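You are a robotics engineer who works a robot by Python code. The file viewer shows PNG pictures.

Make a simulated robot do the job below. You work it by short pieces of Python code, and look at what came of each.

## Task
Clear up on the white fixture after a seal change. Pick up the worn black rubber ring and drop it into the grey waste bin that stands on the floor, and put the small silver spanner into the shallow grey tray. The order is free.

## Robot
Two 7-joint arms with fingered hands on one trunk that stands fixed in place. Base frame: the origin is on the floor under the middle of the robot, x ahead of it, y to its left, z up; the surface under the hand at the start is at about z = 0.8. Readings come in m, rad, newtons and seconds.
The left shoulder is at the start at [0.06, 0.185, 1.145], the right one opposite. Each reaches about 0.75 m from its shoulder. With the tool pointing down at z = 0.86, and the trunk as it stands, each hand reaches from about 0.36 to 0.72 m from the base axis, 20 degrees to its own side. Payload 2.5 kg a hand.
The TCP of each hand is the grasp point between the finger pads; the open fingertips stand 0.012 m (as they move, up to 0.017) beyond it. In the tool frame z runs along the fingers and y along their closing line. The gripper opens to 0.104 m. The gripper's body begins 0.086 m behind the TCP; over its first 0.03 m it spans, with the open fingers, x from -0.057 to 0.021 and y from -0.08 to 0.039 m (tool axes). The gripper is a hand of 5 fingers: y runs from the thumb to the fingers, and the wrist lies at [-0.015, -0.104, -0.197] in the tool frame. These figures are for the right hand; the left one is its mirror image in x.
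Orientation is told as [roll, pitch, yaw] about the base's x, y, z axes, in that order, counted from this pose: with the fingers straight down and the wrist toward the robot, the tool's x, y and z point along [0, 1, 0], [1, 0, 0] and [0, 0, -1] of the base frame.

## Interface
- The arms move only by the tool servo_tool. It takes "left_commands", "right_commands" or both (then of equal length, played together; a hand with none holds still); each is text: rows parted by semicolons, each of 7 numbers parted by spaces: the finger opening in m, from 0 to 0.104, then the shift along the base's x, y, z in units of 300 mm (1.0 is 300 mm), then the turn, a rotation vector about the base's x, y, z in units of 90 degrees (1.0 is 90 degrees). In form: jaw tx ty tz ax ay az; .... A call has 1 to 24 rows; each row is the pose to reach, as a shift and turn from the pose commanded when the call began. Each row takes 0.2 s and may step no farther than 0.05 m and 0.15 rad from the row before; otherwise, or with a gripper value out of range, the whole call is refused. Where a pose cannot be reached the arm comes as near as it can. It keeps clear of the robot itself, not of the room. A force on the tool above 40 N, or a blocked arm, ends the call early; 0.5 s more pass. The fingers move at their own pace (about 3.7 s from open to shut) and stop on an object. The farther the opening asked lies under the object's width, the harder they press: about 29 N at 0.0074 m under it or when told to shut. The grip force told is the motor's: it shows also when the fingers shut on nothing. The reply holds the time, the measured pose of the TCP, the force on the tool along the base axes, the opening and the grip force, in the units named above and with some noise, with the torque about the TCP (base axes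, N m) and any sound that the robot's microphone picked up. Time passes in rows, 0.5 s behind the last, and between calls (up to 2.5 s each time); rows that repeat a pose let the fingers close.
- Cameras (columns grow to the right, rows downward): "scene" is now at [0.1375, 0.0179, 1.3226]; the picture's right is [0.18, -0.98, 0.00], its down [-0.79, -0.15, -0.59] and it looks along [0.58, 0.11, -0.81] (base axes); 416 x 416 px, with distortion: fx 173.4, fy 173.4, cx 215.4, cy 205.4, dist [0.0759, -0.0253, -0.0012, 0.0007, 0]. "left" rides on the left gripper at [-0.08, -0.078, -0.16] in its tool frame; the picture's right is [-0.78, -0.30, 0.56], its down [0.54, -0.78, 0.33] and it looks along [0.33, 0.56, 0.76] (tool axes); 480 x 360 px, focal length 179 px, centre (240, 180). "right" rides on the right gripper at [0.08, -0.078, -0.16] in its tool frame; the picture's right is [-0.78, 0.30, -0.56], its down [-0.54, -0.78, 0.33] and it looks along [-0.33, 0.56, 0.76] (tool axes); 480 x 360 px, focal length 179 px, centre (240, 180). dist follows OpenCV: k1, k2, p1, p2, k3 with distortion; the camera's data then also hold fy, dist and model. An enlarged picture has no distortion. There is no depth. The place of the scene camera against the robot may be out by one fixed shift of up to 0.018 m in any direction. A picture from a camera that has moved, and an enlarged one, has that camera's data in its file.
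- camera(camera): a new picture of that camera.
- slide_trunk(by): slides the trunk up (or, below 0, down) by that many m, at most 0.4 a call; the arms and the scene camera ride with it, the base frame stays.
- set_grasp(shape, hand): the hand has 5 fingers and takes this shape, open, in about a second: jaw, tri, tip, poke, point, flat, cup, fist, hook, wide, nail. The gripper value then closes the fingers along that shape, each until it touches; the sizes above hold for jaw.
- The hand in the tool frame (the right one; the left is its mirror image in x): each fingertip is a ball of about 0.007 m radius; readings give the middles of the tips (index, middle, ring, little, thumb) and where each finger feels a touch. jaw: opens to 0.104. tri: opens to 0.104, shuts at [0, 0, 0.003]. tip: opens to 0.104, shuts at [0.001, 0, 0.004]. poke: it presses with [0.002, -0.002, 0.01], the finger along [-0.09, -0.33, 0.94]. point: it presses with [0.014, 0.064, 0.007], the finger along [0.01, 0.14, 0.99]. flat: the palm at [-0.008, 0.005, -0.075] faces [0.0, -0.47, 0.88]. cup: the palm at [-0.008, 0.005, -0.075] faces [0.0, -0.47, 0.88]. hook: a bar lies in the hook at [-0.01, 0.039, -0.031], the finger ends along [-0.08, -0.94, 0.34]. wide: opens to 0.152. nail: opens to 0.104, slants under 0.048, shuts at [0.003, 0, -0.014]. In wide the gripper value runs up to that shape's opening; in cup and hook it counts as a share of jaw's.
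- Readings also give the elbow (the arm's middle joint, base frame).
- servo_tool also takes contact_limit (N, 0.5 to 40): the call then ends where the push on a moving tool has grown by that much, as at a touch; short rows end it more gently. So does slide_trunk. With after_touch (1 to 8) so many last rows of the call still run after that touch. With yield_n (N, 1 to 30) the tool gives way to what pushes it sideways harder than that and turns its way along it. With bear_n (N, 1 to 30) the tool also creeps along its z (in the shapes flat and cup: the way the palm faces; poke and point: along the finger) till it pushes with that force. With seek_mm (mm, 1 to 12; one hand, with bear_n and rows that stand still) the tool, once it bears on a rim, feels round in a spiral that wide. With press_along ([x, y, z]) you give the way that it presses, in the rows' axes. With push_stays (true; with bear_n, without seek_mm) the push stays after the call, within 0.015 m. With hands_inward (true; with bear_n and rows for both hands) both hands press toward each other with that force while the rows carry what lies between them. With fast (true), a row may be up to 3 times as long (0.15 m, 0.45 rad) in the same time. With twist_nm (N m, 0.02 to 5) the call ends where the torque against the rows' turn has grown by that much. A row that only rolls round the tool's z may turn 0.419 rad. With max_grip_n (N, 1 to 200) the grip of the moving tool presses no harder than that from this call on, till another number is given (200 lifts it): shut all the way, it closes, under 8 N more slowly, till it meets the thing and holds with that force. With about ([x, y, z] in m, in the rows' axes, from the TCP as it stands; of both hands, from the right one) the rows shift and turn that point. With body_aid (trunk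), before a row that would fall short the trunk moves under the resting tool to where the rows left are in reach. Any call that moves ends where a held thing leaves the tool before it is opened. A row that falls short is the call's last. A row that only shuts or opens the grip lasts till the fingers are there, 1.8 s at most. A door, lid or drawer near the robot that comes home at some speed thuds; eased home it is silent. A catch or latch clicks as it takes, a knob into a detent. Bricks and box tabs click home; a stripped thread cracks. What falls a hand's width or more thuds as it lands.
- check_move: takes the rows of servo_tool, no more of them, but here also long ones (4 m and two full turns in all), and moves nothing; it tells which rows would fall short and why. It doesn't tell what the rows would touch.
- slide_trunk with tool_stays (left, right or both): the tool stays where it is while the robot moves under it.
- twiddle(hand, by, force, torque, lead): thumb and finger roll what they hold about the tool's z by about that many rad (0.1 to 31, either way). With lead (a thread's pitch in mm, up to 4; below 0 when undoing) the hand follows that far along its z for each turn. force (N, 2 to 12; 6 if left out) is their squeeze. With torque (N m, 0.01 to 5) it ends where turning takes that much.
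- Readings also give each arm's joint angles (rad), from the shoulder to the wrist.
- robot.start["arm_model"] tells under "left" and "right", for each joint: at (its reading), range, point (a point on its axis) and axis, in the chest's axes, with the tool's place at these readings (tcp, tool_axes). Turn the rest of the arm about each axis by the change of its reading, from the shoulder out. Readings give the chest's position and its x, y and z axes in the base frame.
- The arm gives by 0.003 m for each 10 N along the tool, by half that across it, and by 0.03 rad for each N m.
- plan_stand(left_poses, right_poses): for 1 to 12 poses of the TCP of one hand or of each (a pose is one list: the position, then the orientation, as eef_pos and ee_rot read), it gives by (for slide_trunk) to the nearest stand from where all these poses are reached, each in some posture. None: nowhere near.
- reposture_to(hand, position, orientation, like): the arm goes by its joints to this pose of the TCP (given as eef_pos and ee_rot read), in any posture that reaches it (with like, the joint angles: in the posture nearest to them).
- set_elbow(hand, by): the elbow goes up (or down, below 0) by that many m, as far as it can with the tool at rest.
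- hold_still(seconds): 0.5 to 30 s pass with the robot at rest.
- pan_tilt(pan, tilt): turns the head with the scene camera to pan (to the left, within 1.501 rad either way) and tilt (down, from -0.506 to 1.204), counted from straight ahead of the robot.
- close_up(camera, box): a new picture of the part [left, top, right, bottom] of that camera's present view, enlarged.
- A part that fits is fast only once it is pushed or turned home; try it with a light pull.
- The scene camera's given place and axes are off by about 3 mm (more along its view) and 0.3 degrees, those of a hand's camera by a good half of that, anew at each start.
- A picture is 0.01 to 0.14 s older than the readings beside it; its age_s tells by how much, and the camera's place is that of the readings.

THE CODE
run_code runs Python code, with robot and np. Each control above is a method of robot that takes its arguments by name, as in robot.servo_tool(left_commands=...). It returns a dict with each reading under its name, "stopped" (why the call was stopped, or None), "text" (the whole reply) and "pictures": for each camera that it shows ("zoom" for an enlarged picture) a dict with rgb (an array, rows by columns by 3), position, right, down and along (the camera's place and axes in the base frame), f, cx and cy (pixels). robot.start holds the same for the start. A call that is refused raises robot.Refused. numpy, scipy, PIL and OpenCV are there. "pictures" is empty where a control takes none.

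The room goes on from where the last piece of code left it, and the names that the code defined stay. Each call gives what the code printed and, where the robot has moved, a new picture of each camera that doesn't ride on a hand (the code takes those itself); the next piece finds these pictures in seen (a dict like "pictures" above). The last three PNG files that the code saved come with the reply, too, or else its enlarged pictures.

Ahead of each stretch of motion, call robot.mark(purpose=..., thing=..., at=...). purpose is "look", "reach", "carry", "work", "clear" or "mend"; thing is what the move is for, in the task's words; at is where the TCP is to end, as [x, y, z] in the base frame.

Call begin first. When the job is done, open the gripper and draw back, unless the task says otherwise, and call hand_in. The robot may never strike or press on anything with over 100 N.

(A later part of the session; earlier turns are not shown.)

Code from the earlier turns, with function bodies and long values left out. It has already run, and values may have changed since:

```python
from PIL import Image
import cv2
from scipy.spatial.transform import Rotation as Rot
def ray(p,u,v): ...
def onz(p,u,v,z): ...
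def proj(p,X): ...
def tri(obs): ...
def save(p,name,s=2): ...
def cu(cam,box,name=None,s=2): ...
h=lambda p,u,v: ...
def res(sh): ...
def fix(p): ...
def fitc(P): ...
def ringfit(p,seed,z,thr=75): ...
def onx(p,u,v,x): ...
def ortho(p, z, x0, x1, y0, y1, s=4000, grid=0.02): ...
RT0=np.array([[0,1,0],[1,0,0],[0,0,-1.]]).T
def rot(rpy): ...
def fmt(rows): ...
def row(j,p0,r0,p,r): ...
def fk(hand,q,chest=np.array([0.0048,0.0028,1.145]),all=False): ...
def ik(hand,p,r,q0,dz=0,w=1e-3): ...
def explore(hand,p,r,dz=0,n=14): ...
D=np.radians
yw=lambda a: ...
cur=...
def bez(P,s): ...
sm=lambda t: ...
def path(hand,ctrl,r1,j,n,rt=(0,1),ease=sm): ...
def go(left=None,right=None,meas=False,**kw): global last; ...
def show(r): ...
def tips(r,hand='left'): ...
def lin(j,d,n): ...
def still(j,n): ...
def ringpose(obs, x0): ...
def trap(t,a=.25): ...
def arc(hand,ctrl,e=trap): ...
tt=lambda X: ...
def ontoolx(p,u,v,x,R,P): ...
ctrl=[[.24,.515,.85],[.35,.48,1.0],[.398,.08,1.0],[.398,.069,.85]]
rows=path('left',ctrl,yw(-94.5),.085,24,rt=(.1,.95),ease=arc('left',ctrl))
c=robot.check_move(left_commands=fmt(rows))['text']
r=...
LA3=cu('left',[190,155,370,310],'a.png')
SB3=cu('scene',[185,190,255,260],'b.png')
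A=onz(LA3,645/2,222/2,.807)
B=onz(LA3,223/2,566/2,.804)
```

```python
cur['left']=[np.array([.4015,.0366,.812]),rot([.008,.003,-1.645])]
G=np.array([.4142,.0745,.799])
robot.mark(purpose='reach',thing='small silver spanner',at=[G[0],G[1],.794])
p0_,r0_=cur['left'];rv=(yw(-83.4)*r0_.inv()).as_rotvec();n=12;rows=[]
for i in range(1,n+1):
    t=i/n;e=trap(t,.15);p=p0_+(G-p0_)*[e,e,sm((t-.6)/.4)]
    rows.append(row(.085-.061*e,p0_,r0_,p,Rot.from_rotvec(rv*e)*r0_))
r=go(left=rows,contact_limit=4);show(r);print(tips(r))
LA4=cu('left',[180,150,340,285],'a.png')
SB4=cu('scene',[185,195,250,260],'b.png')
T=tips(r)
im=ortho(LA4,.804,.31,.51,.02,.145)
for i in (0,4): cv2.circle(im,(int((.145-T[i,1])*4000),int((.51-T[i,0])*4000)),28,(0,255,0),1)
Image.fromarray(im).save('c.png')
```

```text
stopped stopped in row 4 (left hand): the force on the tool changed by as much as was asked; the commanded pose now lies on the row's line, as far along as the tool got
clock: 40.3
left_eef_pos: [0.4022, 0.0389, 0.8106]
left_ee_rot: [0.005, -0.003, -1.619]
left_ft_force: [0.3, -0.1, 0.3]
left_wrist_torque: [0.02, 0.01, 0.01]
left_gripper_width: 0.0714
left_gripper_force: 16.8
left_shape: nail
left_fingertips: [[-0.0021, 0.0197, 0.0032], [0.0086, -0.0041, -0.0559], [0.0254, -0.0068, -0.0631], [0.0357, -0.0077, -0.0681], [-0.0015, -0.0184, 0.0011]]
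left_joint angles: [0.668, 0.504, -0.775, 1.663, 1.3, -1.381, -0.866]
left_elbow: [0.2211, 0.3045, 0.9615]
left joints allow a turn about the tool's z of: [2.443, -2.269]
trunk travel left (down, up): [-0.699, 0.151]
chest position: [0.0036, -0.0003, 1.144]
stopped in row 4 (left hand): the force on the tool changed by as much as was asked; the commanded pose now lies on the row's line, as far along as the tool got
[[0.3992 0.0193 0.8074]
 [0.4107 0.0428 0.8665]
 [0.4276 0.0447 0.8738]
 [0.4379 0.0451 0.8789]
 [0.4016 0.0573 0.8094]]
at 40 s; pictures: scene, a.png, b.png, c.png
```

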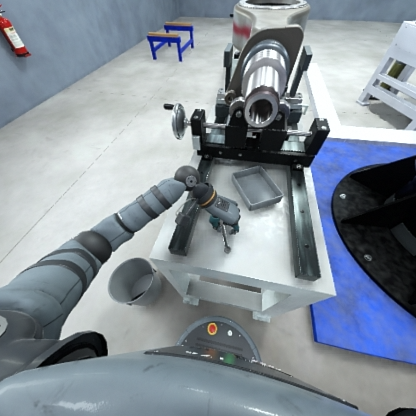

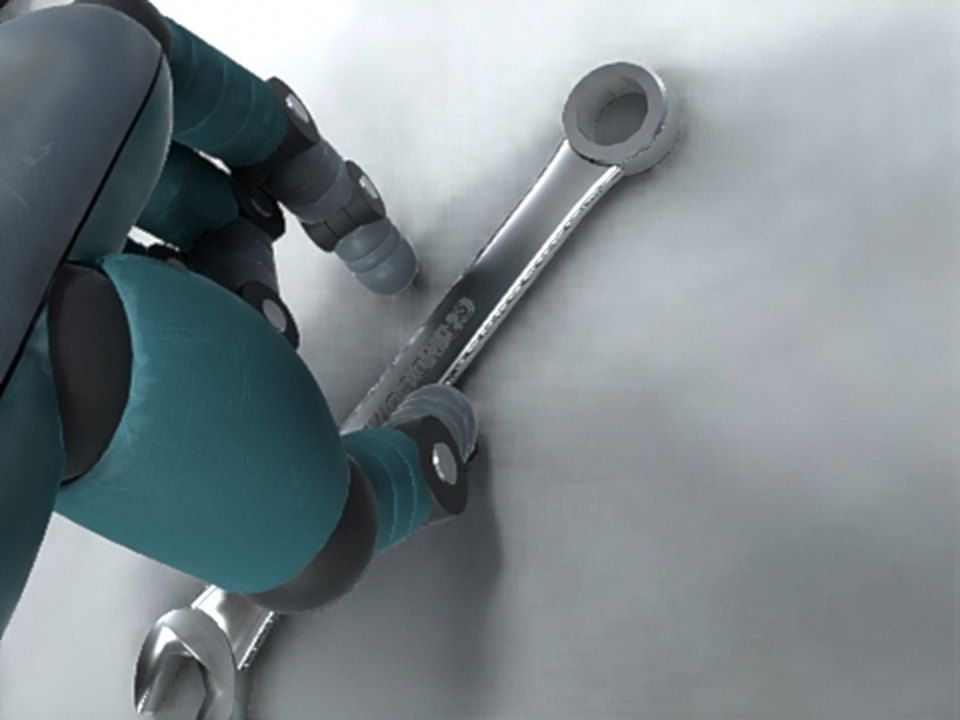

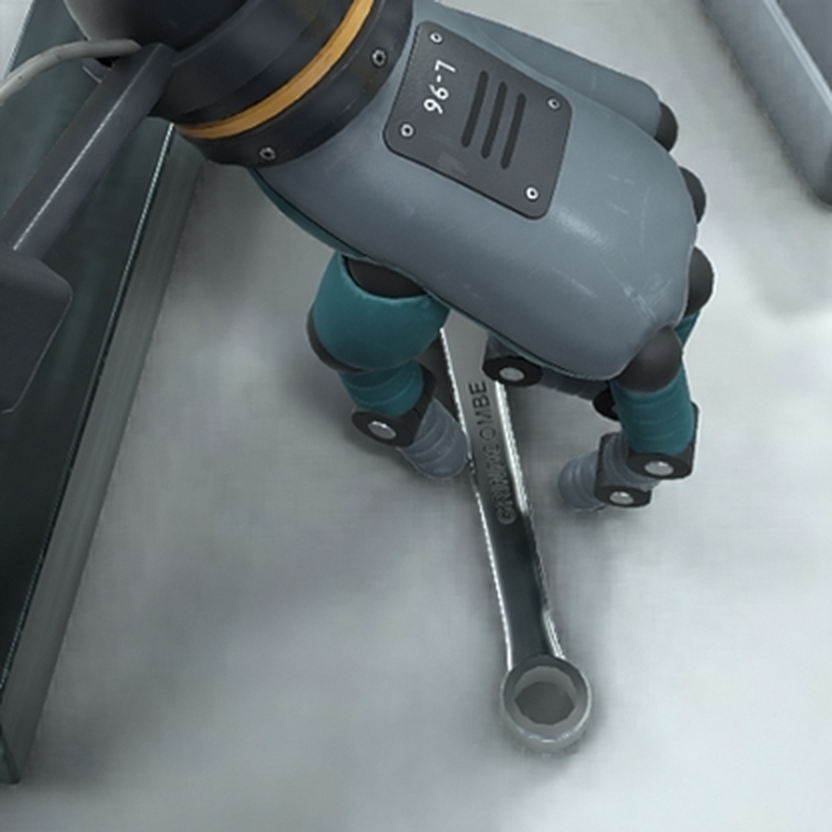

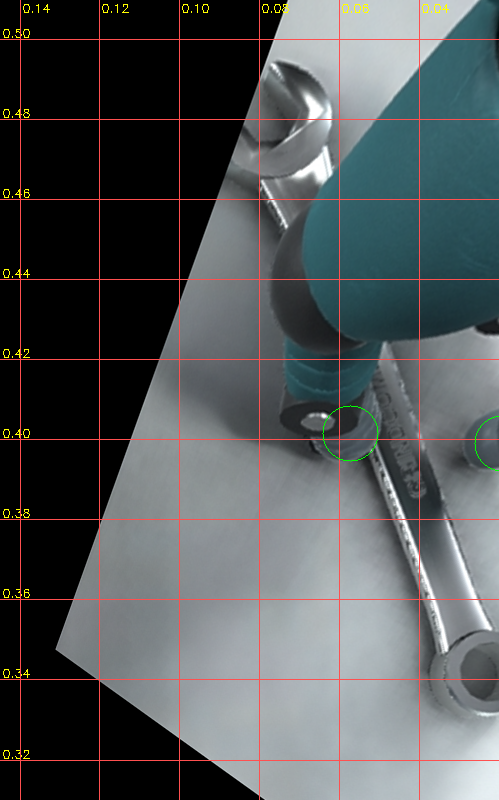

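```python
q=robot.camera(camera='left');print(q.keys());print(q['text'])
LA5=cu('left',[170,140,350,300],'a.png')
SB5=cu('scene',[190,195,255,260],'b.png')
```

```text
dict_keys(['stopped', 'text', 'taken', 'pictures'])
taken
at 40 s; pictures: a.png, b.png
```

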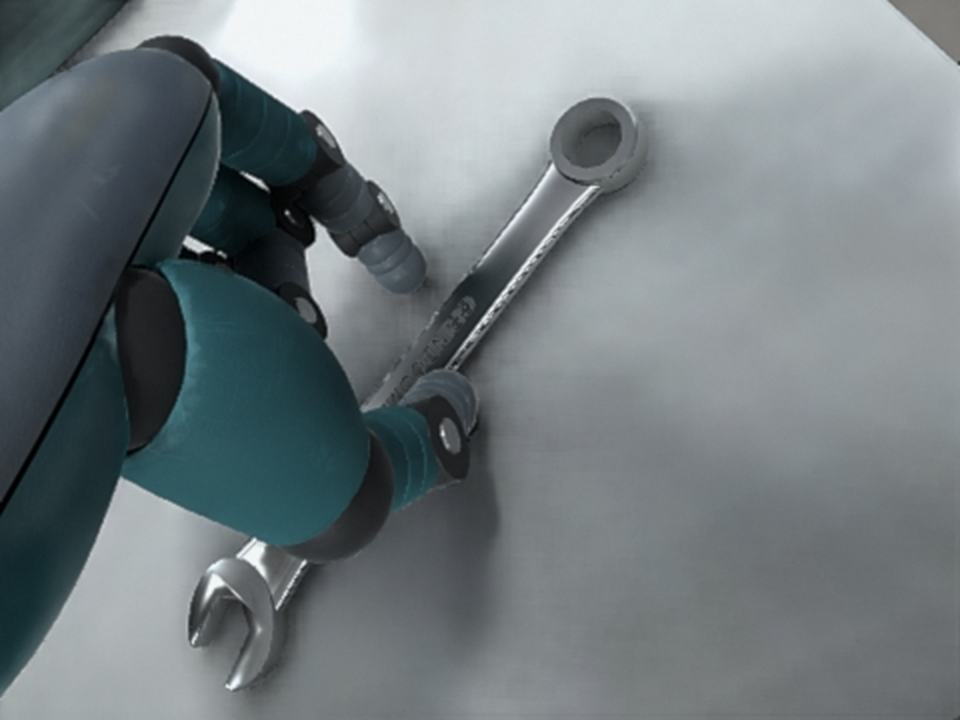

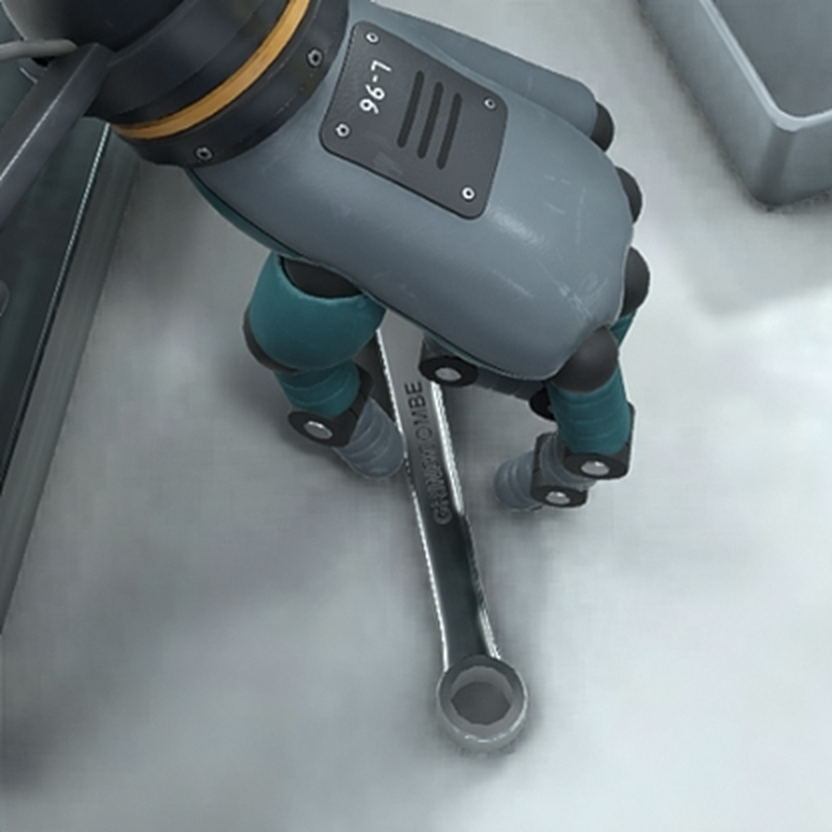

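```python
A=onz(LA5,594/2,140/2,.807);Gl=onz(LA5,467/2,306/2,.804)
A2=onz(fix(SB5),482/2,697/2,.807);E2=onz(fix(SB5),413/2,390/2,.804)
N=onz(LA5,272/2,573/2,.804)
print(A,Gl,N,A2,E2)
a1=np.degrees(np.arctan2(*(N-A)[1::-1]));a2=np.degrees(np.arctan2(*(E2-A2)[1::-1]));print(a1,a2)
ang=(a1+a2)/2;u=np.array([np.cos(D(ang)),np.sin(D(ang)),0])
M=(.65*A+.35*A2)+.0765*u;print(M)
G=M+.0022*u;G[2]=.812
assert abs(a1-a2)<3
robot.mark(purpose='mend',thing='small silver spanner',at=list(G))
p0_,r0_=cur['left'];rv=(yw(ang-90)*r0_.inv()).as_rotvec();n=13;rows=[]
for i in range(1,n+1):
    t=i/n;e=sm(t);p=p0_+(G-p0_)*e;p[2]+=.012*(sm(i/2.5)-sm((i-10)/3))
    rows.append(row(.077 if i<=3 else .024,p0_,r0_,p,Rot.from_rotvec(rv*e)*r0_))
r=go(left=rows);show(r);T=tips(r);print(T)
LA4=cu('left',[180,150,360,300],'a.png')
SB4=cu('scene',[190,195,255,260],'b.png')
ims=[]
for q in (LA4,fix(SB4)):
    im=ortho(q,.804,.31,.51,-.01,.11)
    for i in (0,4): cv2.circle(im,(int((.11-T[i,1])*4000),int((.51-T[i,0])*4000)),28,(0,255,0),1)
    ims.append(im)
Image.fromarray(np.hstack(ims)).save('c.png')
```

```text
[0.3413 0.0252 0.807 ] [0.3876 0.0408 0.804 ] [0.4636 0.0717 0.804 ] [0.3429 0.0198 0.807 ] [0.4241 0.0497 0.804 ]
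20.820010191763338 20.219040898428
[0.4135 0.0501 0.807 ]
stopped None
clock: 43.3
left_eef_pos: [0.4132, 0.0507, 0.8122]
left_ee_rot: [0.002, 0.0, -1.204]
left_ft_force: [0.0, 0.3, 0.0]
left_wrist_torque: [0.0, 0.02, -0.02]
left_gripper_width: 0.0239
left_gripper_force: 0.0
left_shape: nail
left_fingertips: [[-0.0023, 0.0204, -0.014], [0.0091, -0.0036, -0.047], [0.0239, -0.0075, -0.0549], [0.0372, -0.0093, -0.0628], [-0.0018, -0.0198, -0.0147]]
left_joint angles: [0.567, 0.564, -0.719, 1.82, 1.07, -1.262, -0.431]
left_elbow: [0.1985, 0.3185, 0.9543]
left joints allow a turn about the tool's z of: [2.793, -1.92]
trunk travel left (down, up): [-0.699, 0.151]
chest position: [0.0035, -0.0002, 1.144]
[[0.4183 0.0308 0.8262]
 [0.4203 0.0573 0.8592]
 [0.4327 0.0662 0.8671]
 [0.4445 0.0727 0.8751]
 [0.4044 0.0685 0.8269]]
at 43 s; pictures: scene, a.png, b.png, c.png
```

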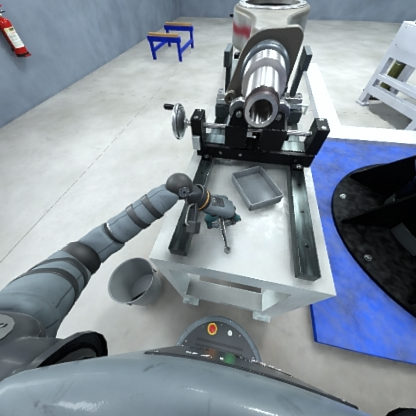

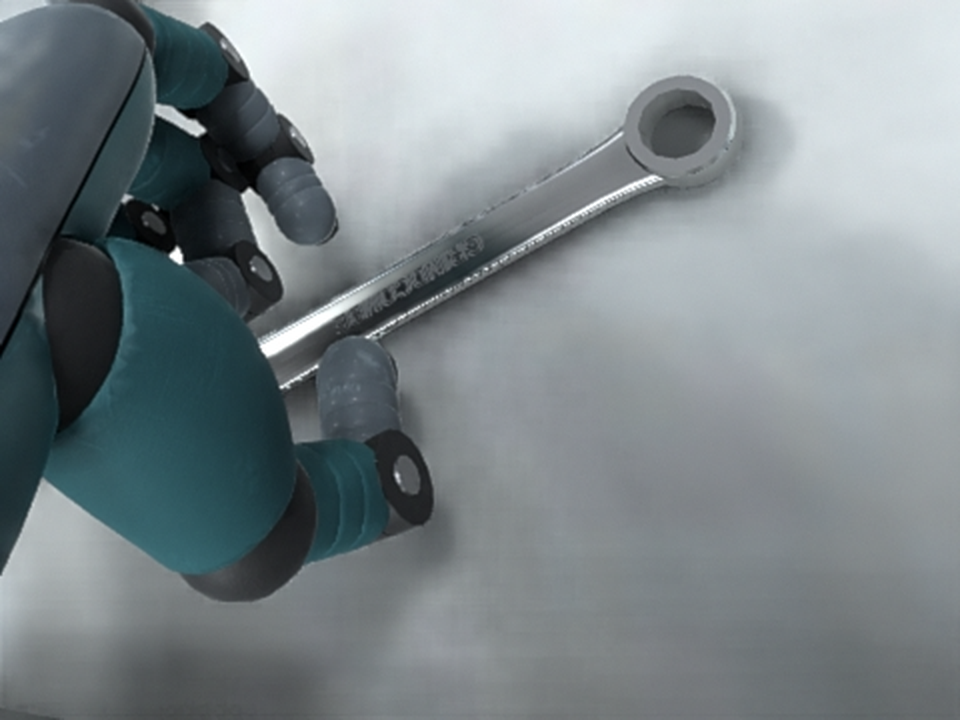

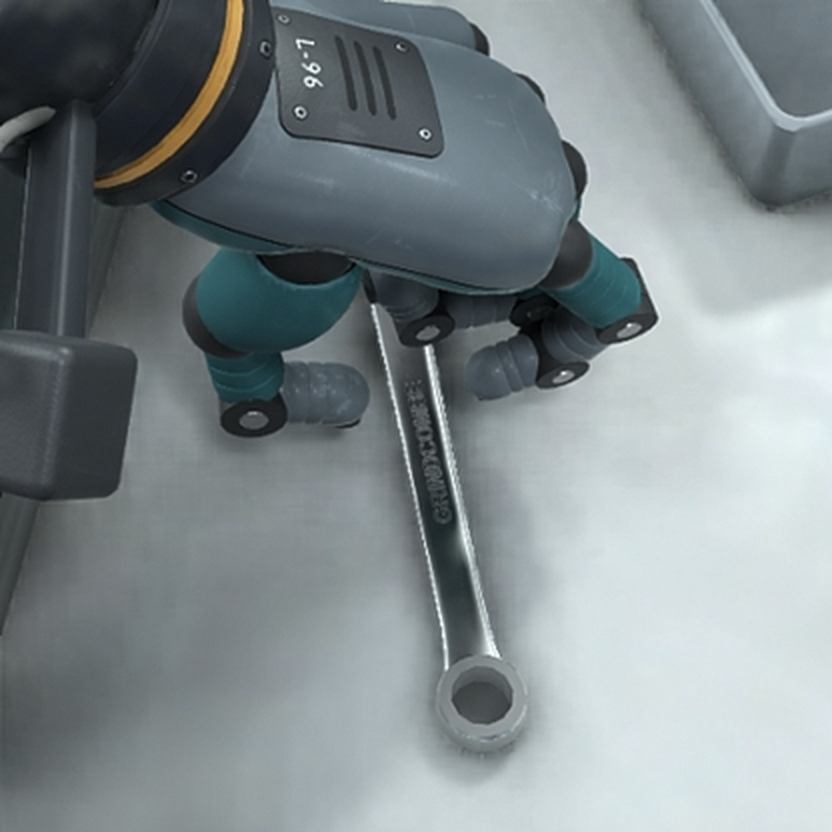

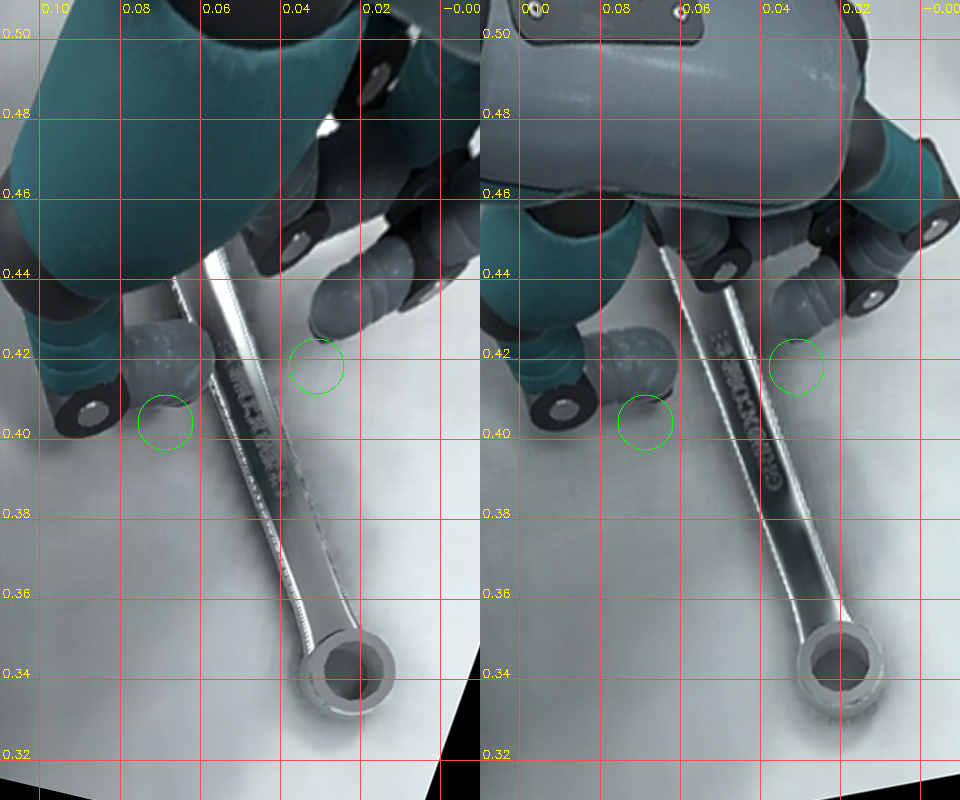

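```python
robot.mark(purpose='reach',thing='small silver spanner',at=[.4155,.05,.794])
rows=[[.024,.0022*f/.3,-.0008*f/.3,z/.3,0,0,0] for f,z in ((.4,-.004),(.8,-.009),(1,-.013),(1,-.0155),(1,-.0175),(1,-.019),(1,-.0205),(1,-.022))]
r=go(left=rows,contact_limit=3);show(r)
if r['left_eef_pos'][2]<.7965:
    r=go(left=still(0.,3),max_grip_n=6,bear_n=3,meas=True);show(r);print(tips(r))
LA4=cu('left',[180,150,360,300],'a.png')
SB4=cu('scene',[190,195,255,260],'b.png')
```

```text
stopped stopped in row 8 (left hand): the force on the tool changed by as much as was asked; the commanded pose now lies on the row's line, as far along as the tool got
clock: 45.7
left_eef_pos: [0.416, 0.0506, 0.7936]
left_ee_rot: [0.002, -0.002, -1.204]
left_ft_force: [1.1, -0.2, 2.6]
left_wrist_torque: [-0.01, 0.01, 0.06]
left_gripper_width: 0.0236
left_gripper_force: 0.0
left_shape: nail
left_fingertips: [[-0.0023, 0.0187, -0.014], [0.0091, -0.0036, -0.047], [0.0239, -0.0075, -0.0549], [0.0372, -0.0093, -0.0628], [-0.002, -0.0208, -0.0156]]
left_touch: [[-0.0055, 0.0156, -0.0068], -, -, -, -]
left_joint angles: [0.543, 0.55, -0.733, 1.763, 1.058, -1.21, -0.48]
left_elbow: [0.194, 0.3155, 0.9516]
left joints allow a turn about the tool's z of: [2.618, -2.094]
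trunk travel left (down, up): [-0.699, 0.151]
chest position: [0.0033, -0.0002, 1.144]
stopped in row 8 (left hand): the force on the tool changed by as much as was asked; the commanded pose now lies on the row's line, as far along as the tool got
stopped None
clock: 47.6
left_eef_pos: [0.4157, 0.0505, 0.7934]
left_ee_rot: [0.002, -0.002, -1.204]
left_ft_force: [0.4, -0.1, 3.9]
left_mean force: [0.59, -0.36, 2.92]
left_wrist_torque: [-0.04, -0.01, -0.03]
left_gripper_width: 0.0089
left_gripper_force: 4.9
left_shape: nail
left_fingertips: [[-0.0028, 0.0098, -0.0141], [0.0077, -0.0028, -0.0552], [0.0258, -0.0071, -0.0615], [0.0372, -0.0065, -0.0679], [-0.0022, -0.0135, -0.0151]]
left_touch: [[-0.0035, 0.008, -0.011], -, -, -, [-0.0028, -0.0082, -0.0117]]
left_joint angles: [0.543, 0.55, -0.735, 1.763, 1.056, -1.21, -0.48]
left_elbow: [0.194, 0.3155, 0.9516]
left joints allow a turn about the tool's z of: [2.618, -2.094]
trunk travel left (down, up): [-0.699, 0.151]
chest position: [0.0031, -0.0002, 1.144]
[[0.4166 0.0404 0.8075]
 [0.4217 0.0559 0.8486]
 [0.4371 0.0665 0.8549]
 [0.4479 0.07   0.8614]
 [0.4088 0.0623 0.8085]]
at 48 s; pictures: scene, a.png, b.png
```

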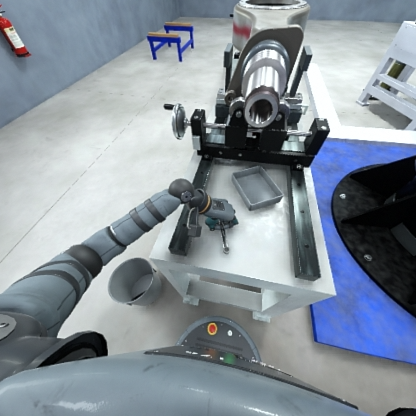

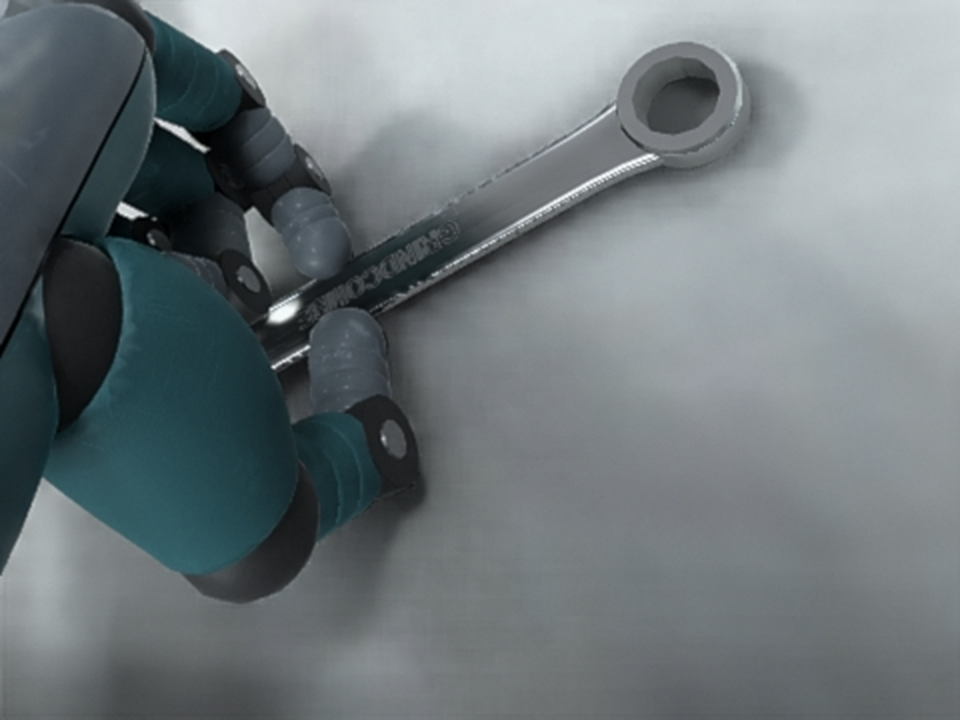

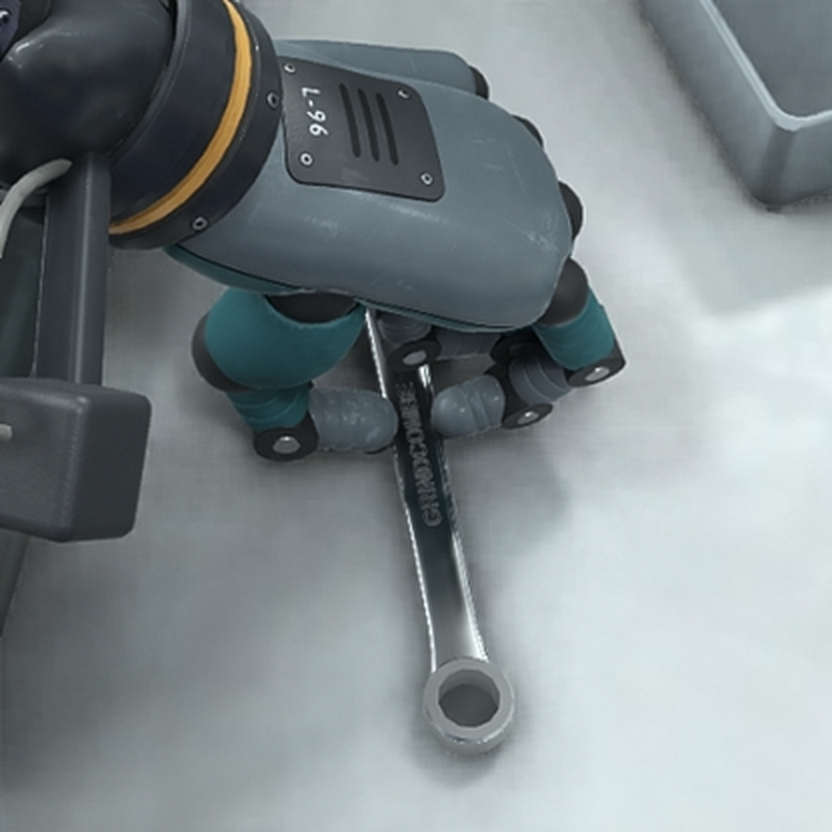

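```python
robot.mark(purpose='carry',thing='small silver spanner',at=[.604,-.048,.797])
r=go(left=[[0,0,0,z/.3,0,0,0] for z in (.005,.013,.021,.029,.037,.045,.053,.06)]);show(r);print(tips(r))
LA6=cu('left',[180,150,360,300],'a.png')
SB6=cu('scene',[185,175,260,250],'b.png')
RB6=cu('right',[0,105,70,185],'c.png')
```

```text
stopped None
clock: 49.8
left_eef_pos: [0.4161, 0.0511, 0.8537]
left_ee_rot: [0.002, 0.0, -1.204]
left_ft_force: [-0.6, 0.7, -1.0]
left_wrist_torque: [0.04, 0.02, 0.0]
left_gripper_width: 0.0065
left_gripper_force: 6.0
left_shape: nail
left_fingertips: [[-0.0041, 0.0084, -0.0139], [0.0077, -0.0022, -0.0593], [0.0242, -0.0038, -0.0646], [0.0369, -0.0062, -0.0706], [-0.0022, -0.0138, -0.0137]]
left_touch: [[-0.0034, 0.0034, -0.0114], -, -, -, [-0.0024, -0.0085, -0.007]]
left_joint angles: [0.642, 0.569, -0.693, 1.874, 1.115, -1.351, -0.367]
left_elbow: [0.2124, 0.3205, 0.9647]
left joints allow a turn about the tool's z of: [2.793, -1.571]
trunk travel left (down, up): [-0.699, 0.151]
chest position: [0.0036, -0.0001, 1.144]
[[0.4153 0.0418 0.8676]
 [0.4224 0.0559 0.913 ]
 [0.4372 0.0633 0.9183]
 [0.4482 0.0701 0.9244]
 [0.4091 0.0632 0.8674]]
at 50 s; pictures: scene, a.png, b.png, c.png
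```

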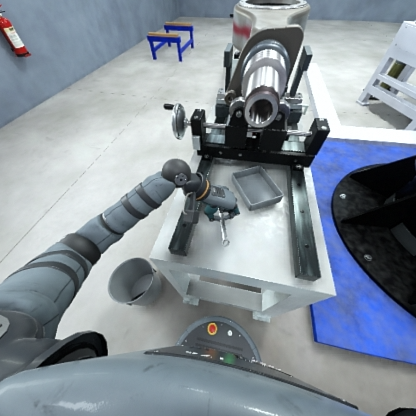

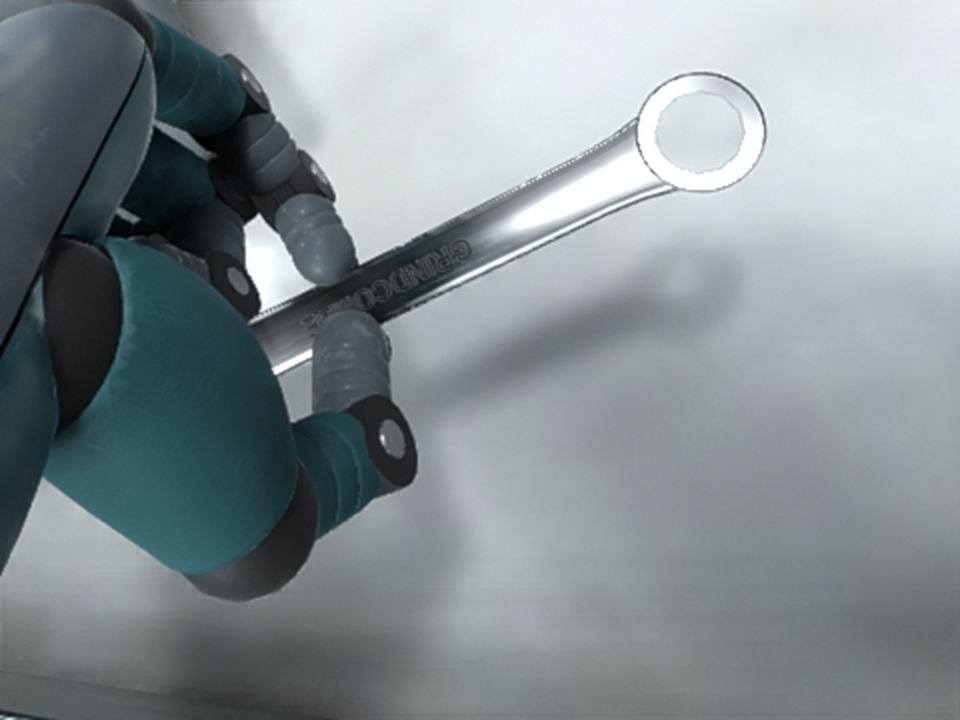

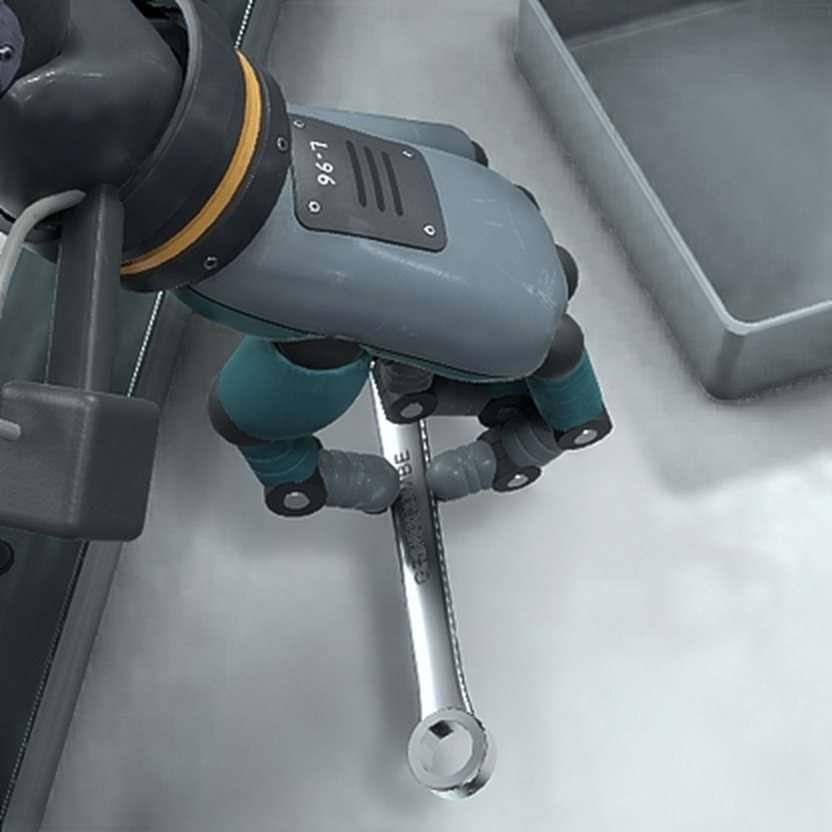

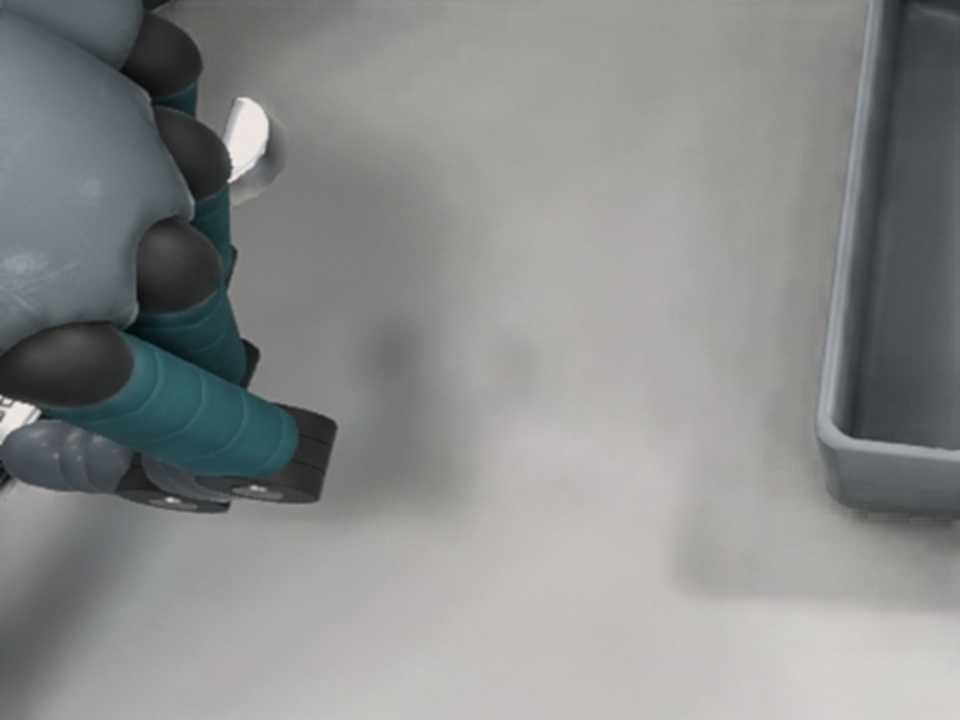

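```python
Rl=rot(r['left_ee_rot']).as_matrix()@RT0;Pl=np.array(r['left_eef_pos'])
g=fix(SB6)
A,e1=tri([h(LA6,702,132),h(g,446,749)]);Gp,e2=tri([h(LA6,463,250),h(g,421,578)]);E,e3=tri([h(LA6,310,325),h(g,402,455)])
print(A,e1,Gp,e2,E,e3);print(tt(A),tt(Gp),tt(E))
d=(E-Gp);print('dir',np.degrees(np.arctan2(*(E-A)[1::-1])),np.degrees(np.arctan2(d[1],d[0])))
for z in (.85,.86,.87): print('jaw tip',onz(RB6,240/2,98/2,z))
print('tips',tri([h(LA6,352,348),h(g,372,483)]),tri([h(LA6,325,257),h(g,452,476)]))
# tray inner rim from several views
RT_=cu('right',[80,85,165,175]);ST_=cu('scene',[220,155,295,220])
Image.fromarray(np.hstack([ortho(q,.838,.49,.72,-.16,.06,s=3000) for q in (fix(ST_),RT_)])).save('a.png')
Image.fromarray(np.hstack([ortho(q,.803,.49,.72,-.16,.06,s=3000) for q in (fix(ST_),RT_)])).save('b.png')
LA7=cu('left',[180,150,360,300],'c.png')
```

```text
[0.3388 0.0302 0.8587] [0.0017, 0.0017] [0.3887 0.0438 0.8547] [0.0011, 0.0011] [0.4279 0.0552 0.8535] [0.0007, 0.0007]
[-0.0797 -0.0082 -0.0051] [-0.0282 -0.003  -0.001 ] [0.0125 0.0004 0.0002]
dir 15.658238590662299 16.150969966184764
jaw tip [0.5015 0.0852 0.85  ]
jaw tip [0.4978 0.0792 0.86  ]
jaw tip [0.4941 0.0732 0.87  ]
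tips (array([0.4157, 0.0618, 0.8553]), [0.0009, 0.0009]) (array([0.423 , 0.0402, 0.8546]), [0.0005, 0.0005])
at 50 s; pictures: a.png, b.png, c.png
```

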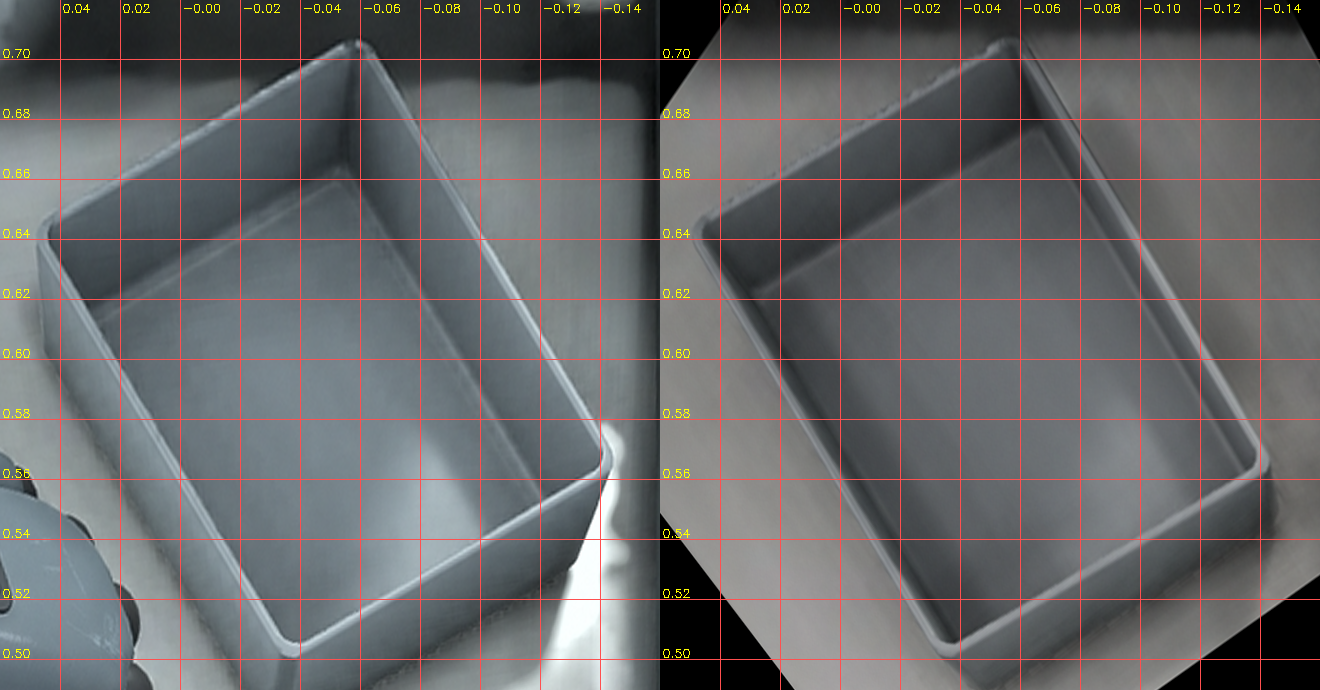

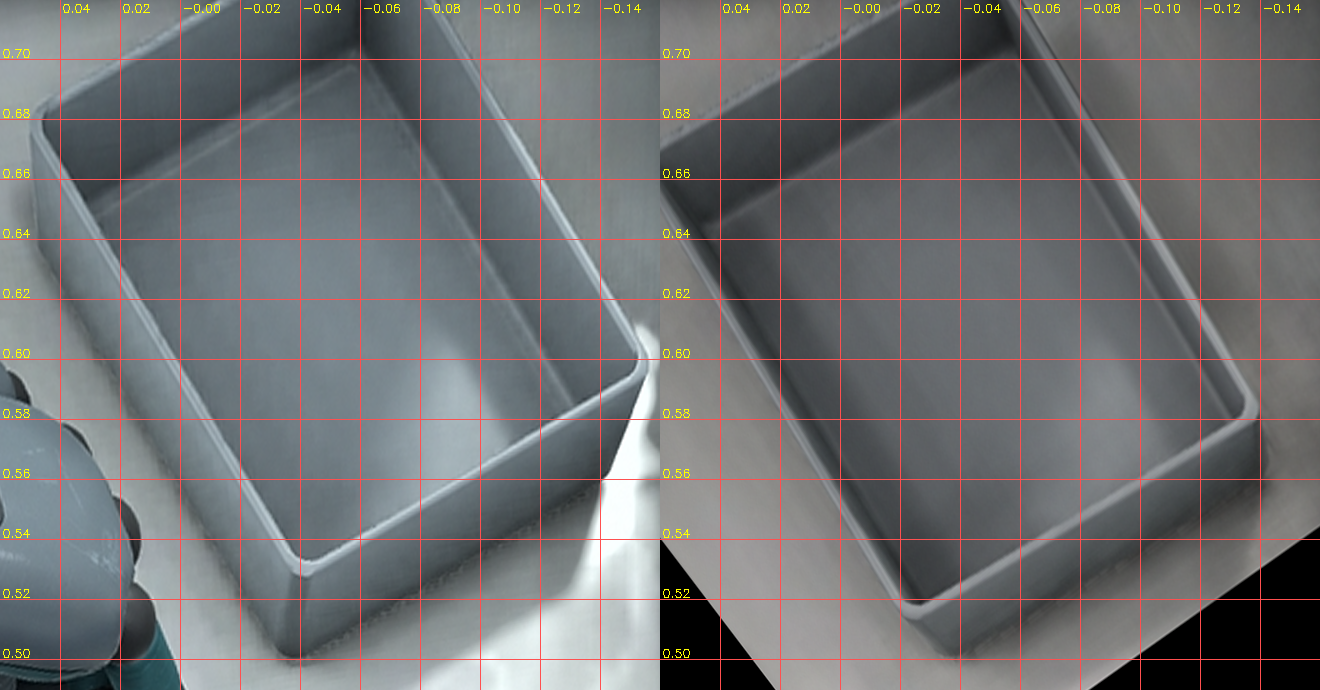

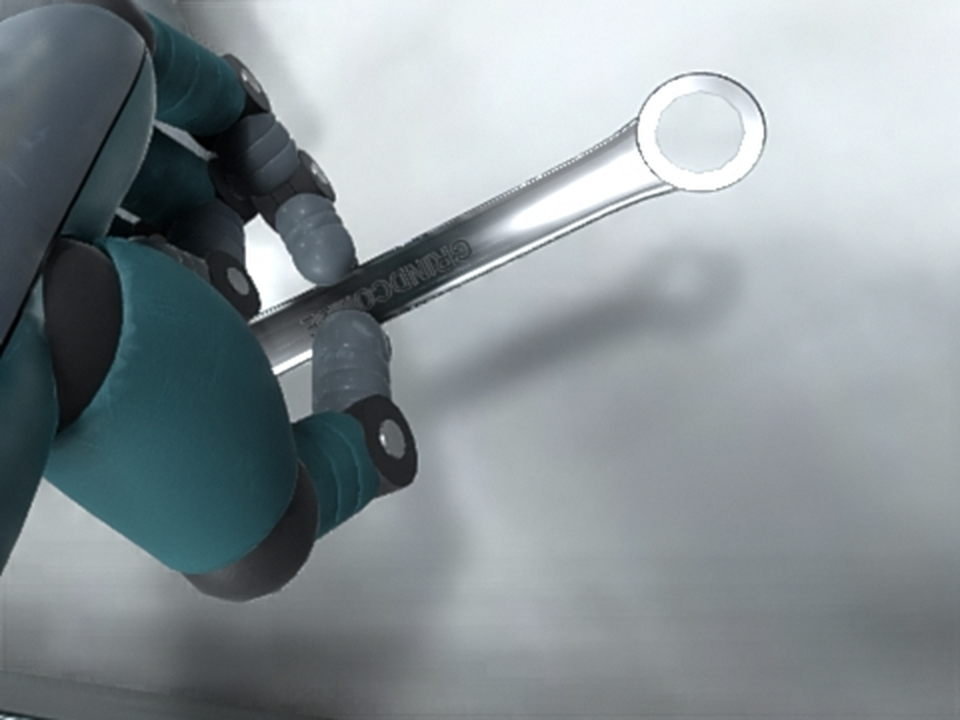

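```python
A=onz(LA6,702/2,132/2,.867);E=onz(LA6,310/2,325/2,.864);print(tt(A),tt(E),np.linalg.norm(E-A),np.degrees(np.arctan2(*(E-A)[1::-1])))
ctrl=[[.45,.033,.872],[.58,-.035,.872],[.607,-.0472,.853]]
rows=path('left',ctrl,yw(-21.3),0.,12,ease=arc('left',ctrl,sm))
c=robot.check_move(left_commands=fmt(rows+[row(0,*cur['left'],[.607,-.0472,.795],yw(-21.3))]))['text'];print(c)
if c.startswith('every'):
    r=go(left=rows);show(r);print(tips(r))
    LA8=cu('left',[170,130,390,310],'a.png')
    SB8=cu('scene',[220,150,295,220],'b.png')
    RB8=cu('right',[70,75,170,175],'c.png')
```

```text
[-0.0805 -0.0135 -0.0135] [ 0.0056 -0.005  -0.0103] 0.08660547825391213 15.426656982732
every row is in reach
left fingertips at the last pose, as now bent (base frame): [[0.614, -0.054, 0.807], [0.609, -0.039, 0.852], [0.613, -0.022, 0.858], [0.616, -0.01, 0.863], [0.594, -0.044, 0.807]]
stopped None
clock: 53.1
left_eef_pos: [0.6085, -0.0483, 0.852]
left_ee_rot: [-0.004, 0.005, -0.372]
left_ft_force: [0.9, 1.0, -0.1]
left_wrist_torque: [-0.01, -0.02, 0.0]
left_gripper_width: 0.0058
left_gripper_force: 5.5
left_shape: nail
left_fingertips: [[-0.0043, 0.0084, -0.0142], [0.0077, -0.0022, -0.0593], [0.0242, -0.0038, -0.0646], [0.0369, -0.0062, -0.0706], [-0.0026, -0.0125, -0.0137]]
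left_touch: [[-0.0025, 0.0034, -0.0118], -, -, -, [-0.0019, -0.0079, -0.007]]
left_joint angles: [1.1, -0.058, -0.892, 0.838, 0.553, -1.082, 0.337]
left_elbow: [0.3056, 0.1528, 1.0333]
left joints allow a turn about the tool's z of: [0.524, -0.698]
trunk travel left (down, up): [-0.699, 0.151]
chest position: [0.0047, -0.0025, 1.144]
[[ 0.6148 -0.0553  0.8662]
 [ 0.6096 -0.0402  0.9113]
 [ 0.6142 -0.0243  0.9165]
 [ 0.6166 -0.0115  0.9225]
 [ 0.596  -0.0462  0.8658]]
at 53 s; pictures: scene, a.png, b.png, c.png
```

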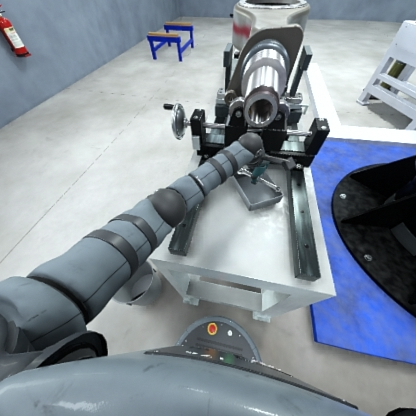

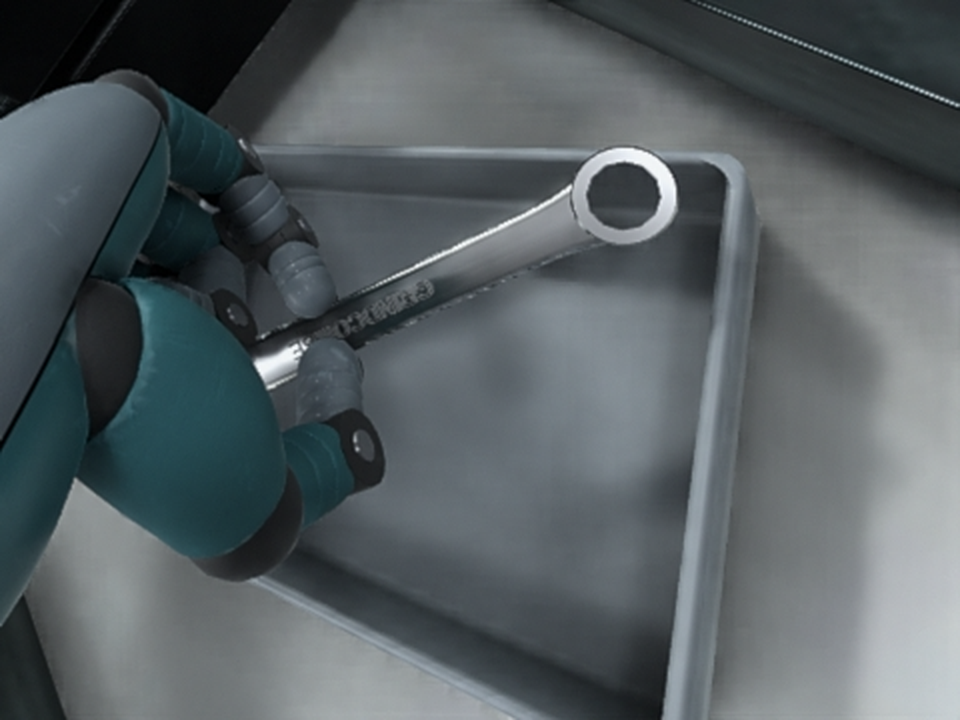

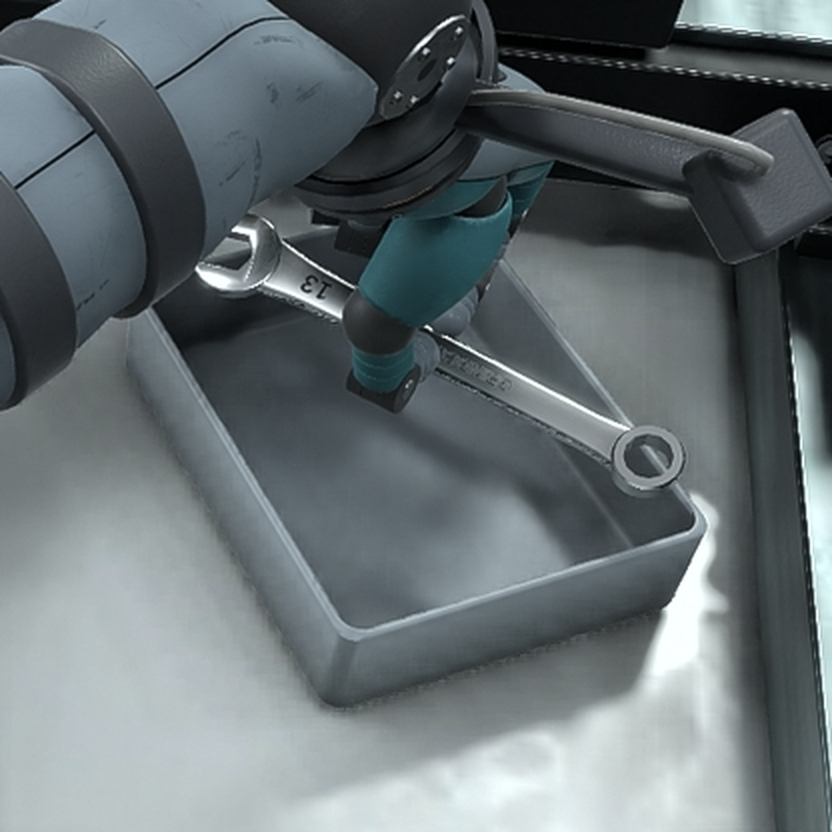

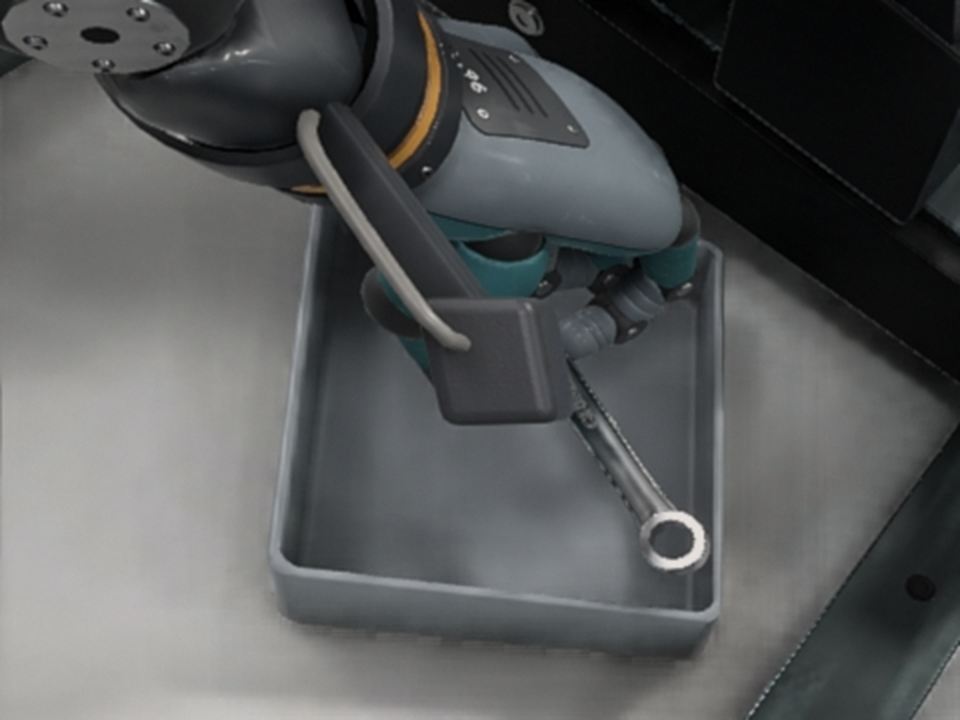

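```python
g=fix(SB8)
A,e=tri([h(LA8,624,195),h(g,649,456),h(RB8,674,540)]);print('ring end',A,e)
Gp,e=tri([h(LA8,427,289),h(g,505,385),h(RB8,590,421)]);print('G',Gp,e)
C,e=tri([h(LA8,727,166),h(g,699,522),h(RB8,714,610)]);print('NR inner corner',C,e)
C2,e=tri([h(g,352,630),h(RB8,284,562)]);print('NL inner corner',C2,e)
ctr=np.array([.604,-.048]);ua=np.array([np.cos(D(30.3)),np.sin(D(30.3))]);ub=np.array([-ua[1],ua[0]])
tr=lambda X:np.array([(X[:2]-ctr)@ua,(X[:2]-ctr)@ub])
print('ring end tray',tr(A),'G',tr(Gp),'corners',tr(C),tr(C2))
for z in (.855,.86,.865):
    H=onz(g,238/2,255/2,z);print(z,'head',tr(H),np.linalg.norm(H-A))
for nm,p,pts in (('L',LA8,[(400,153),(700,165),(722,230),(668,680),(400,652)]),('S',g,[(600,385),(520,578),(250,460),(300,232)])):
    print(nm,[tr(onz(p,u/2,v/2,C[2])) for u,v in pts])
```

```text
ring end [ 0.5693 -0.1189  0.8627] [0.0016, 0.0008, 0.0011]
G [ 0.5906 -0.0752  0.864 ] [0.0012, 0.0002, 0.0012]
NR inner corner [ 0.5646 -0.1402  0.8411] [0.002, 0.0007, 0.0015]
NL inner corner [ 0.5035 -0.0365  0.8404] [0.0006, 0.0006]
ring end tray [-0.0657 -0.0437] G [-0.0253 -0.0167] corners [-0.0805 -0.0598] [-0.081   0.0607]
0.855 head [0.066  0.0325] 0.15235000326914583
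0.86 head [0.0612 0.0353] 0.14953553455799476
0.865 head [0.0564 0.0382] 0.14704811686188754
L [array([ 0.0047, -0.0585]), array([-0.0755, -0.0577]), array([-0.0816, -0.0426]), array([-0.0821,  0.0478]), array([-0.0273,  0.0654])]
S [array([-0.0185, -0.0622]), array([-0.0815,  0.0034]), array([-0.0095,  0.0611]), array([ 0.0827, -0.001 ])]
at 53 s; pictures: none, as the robot has not moved
```

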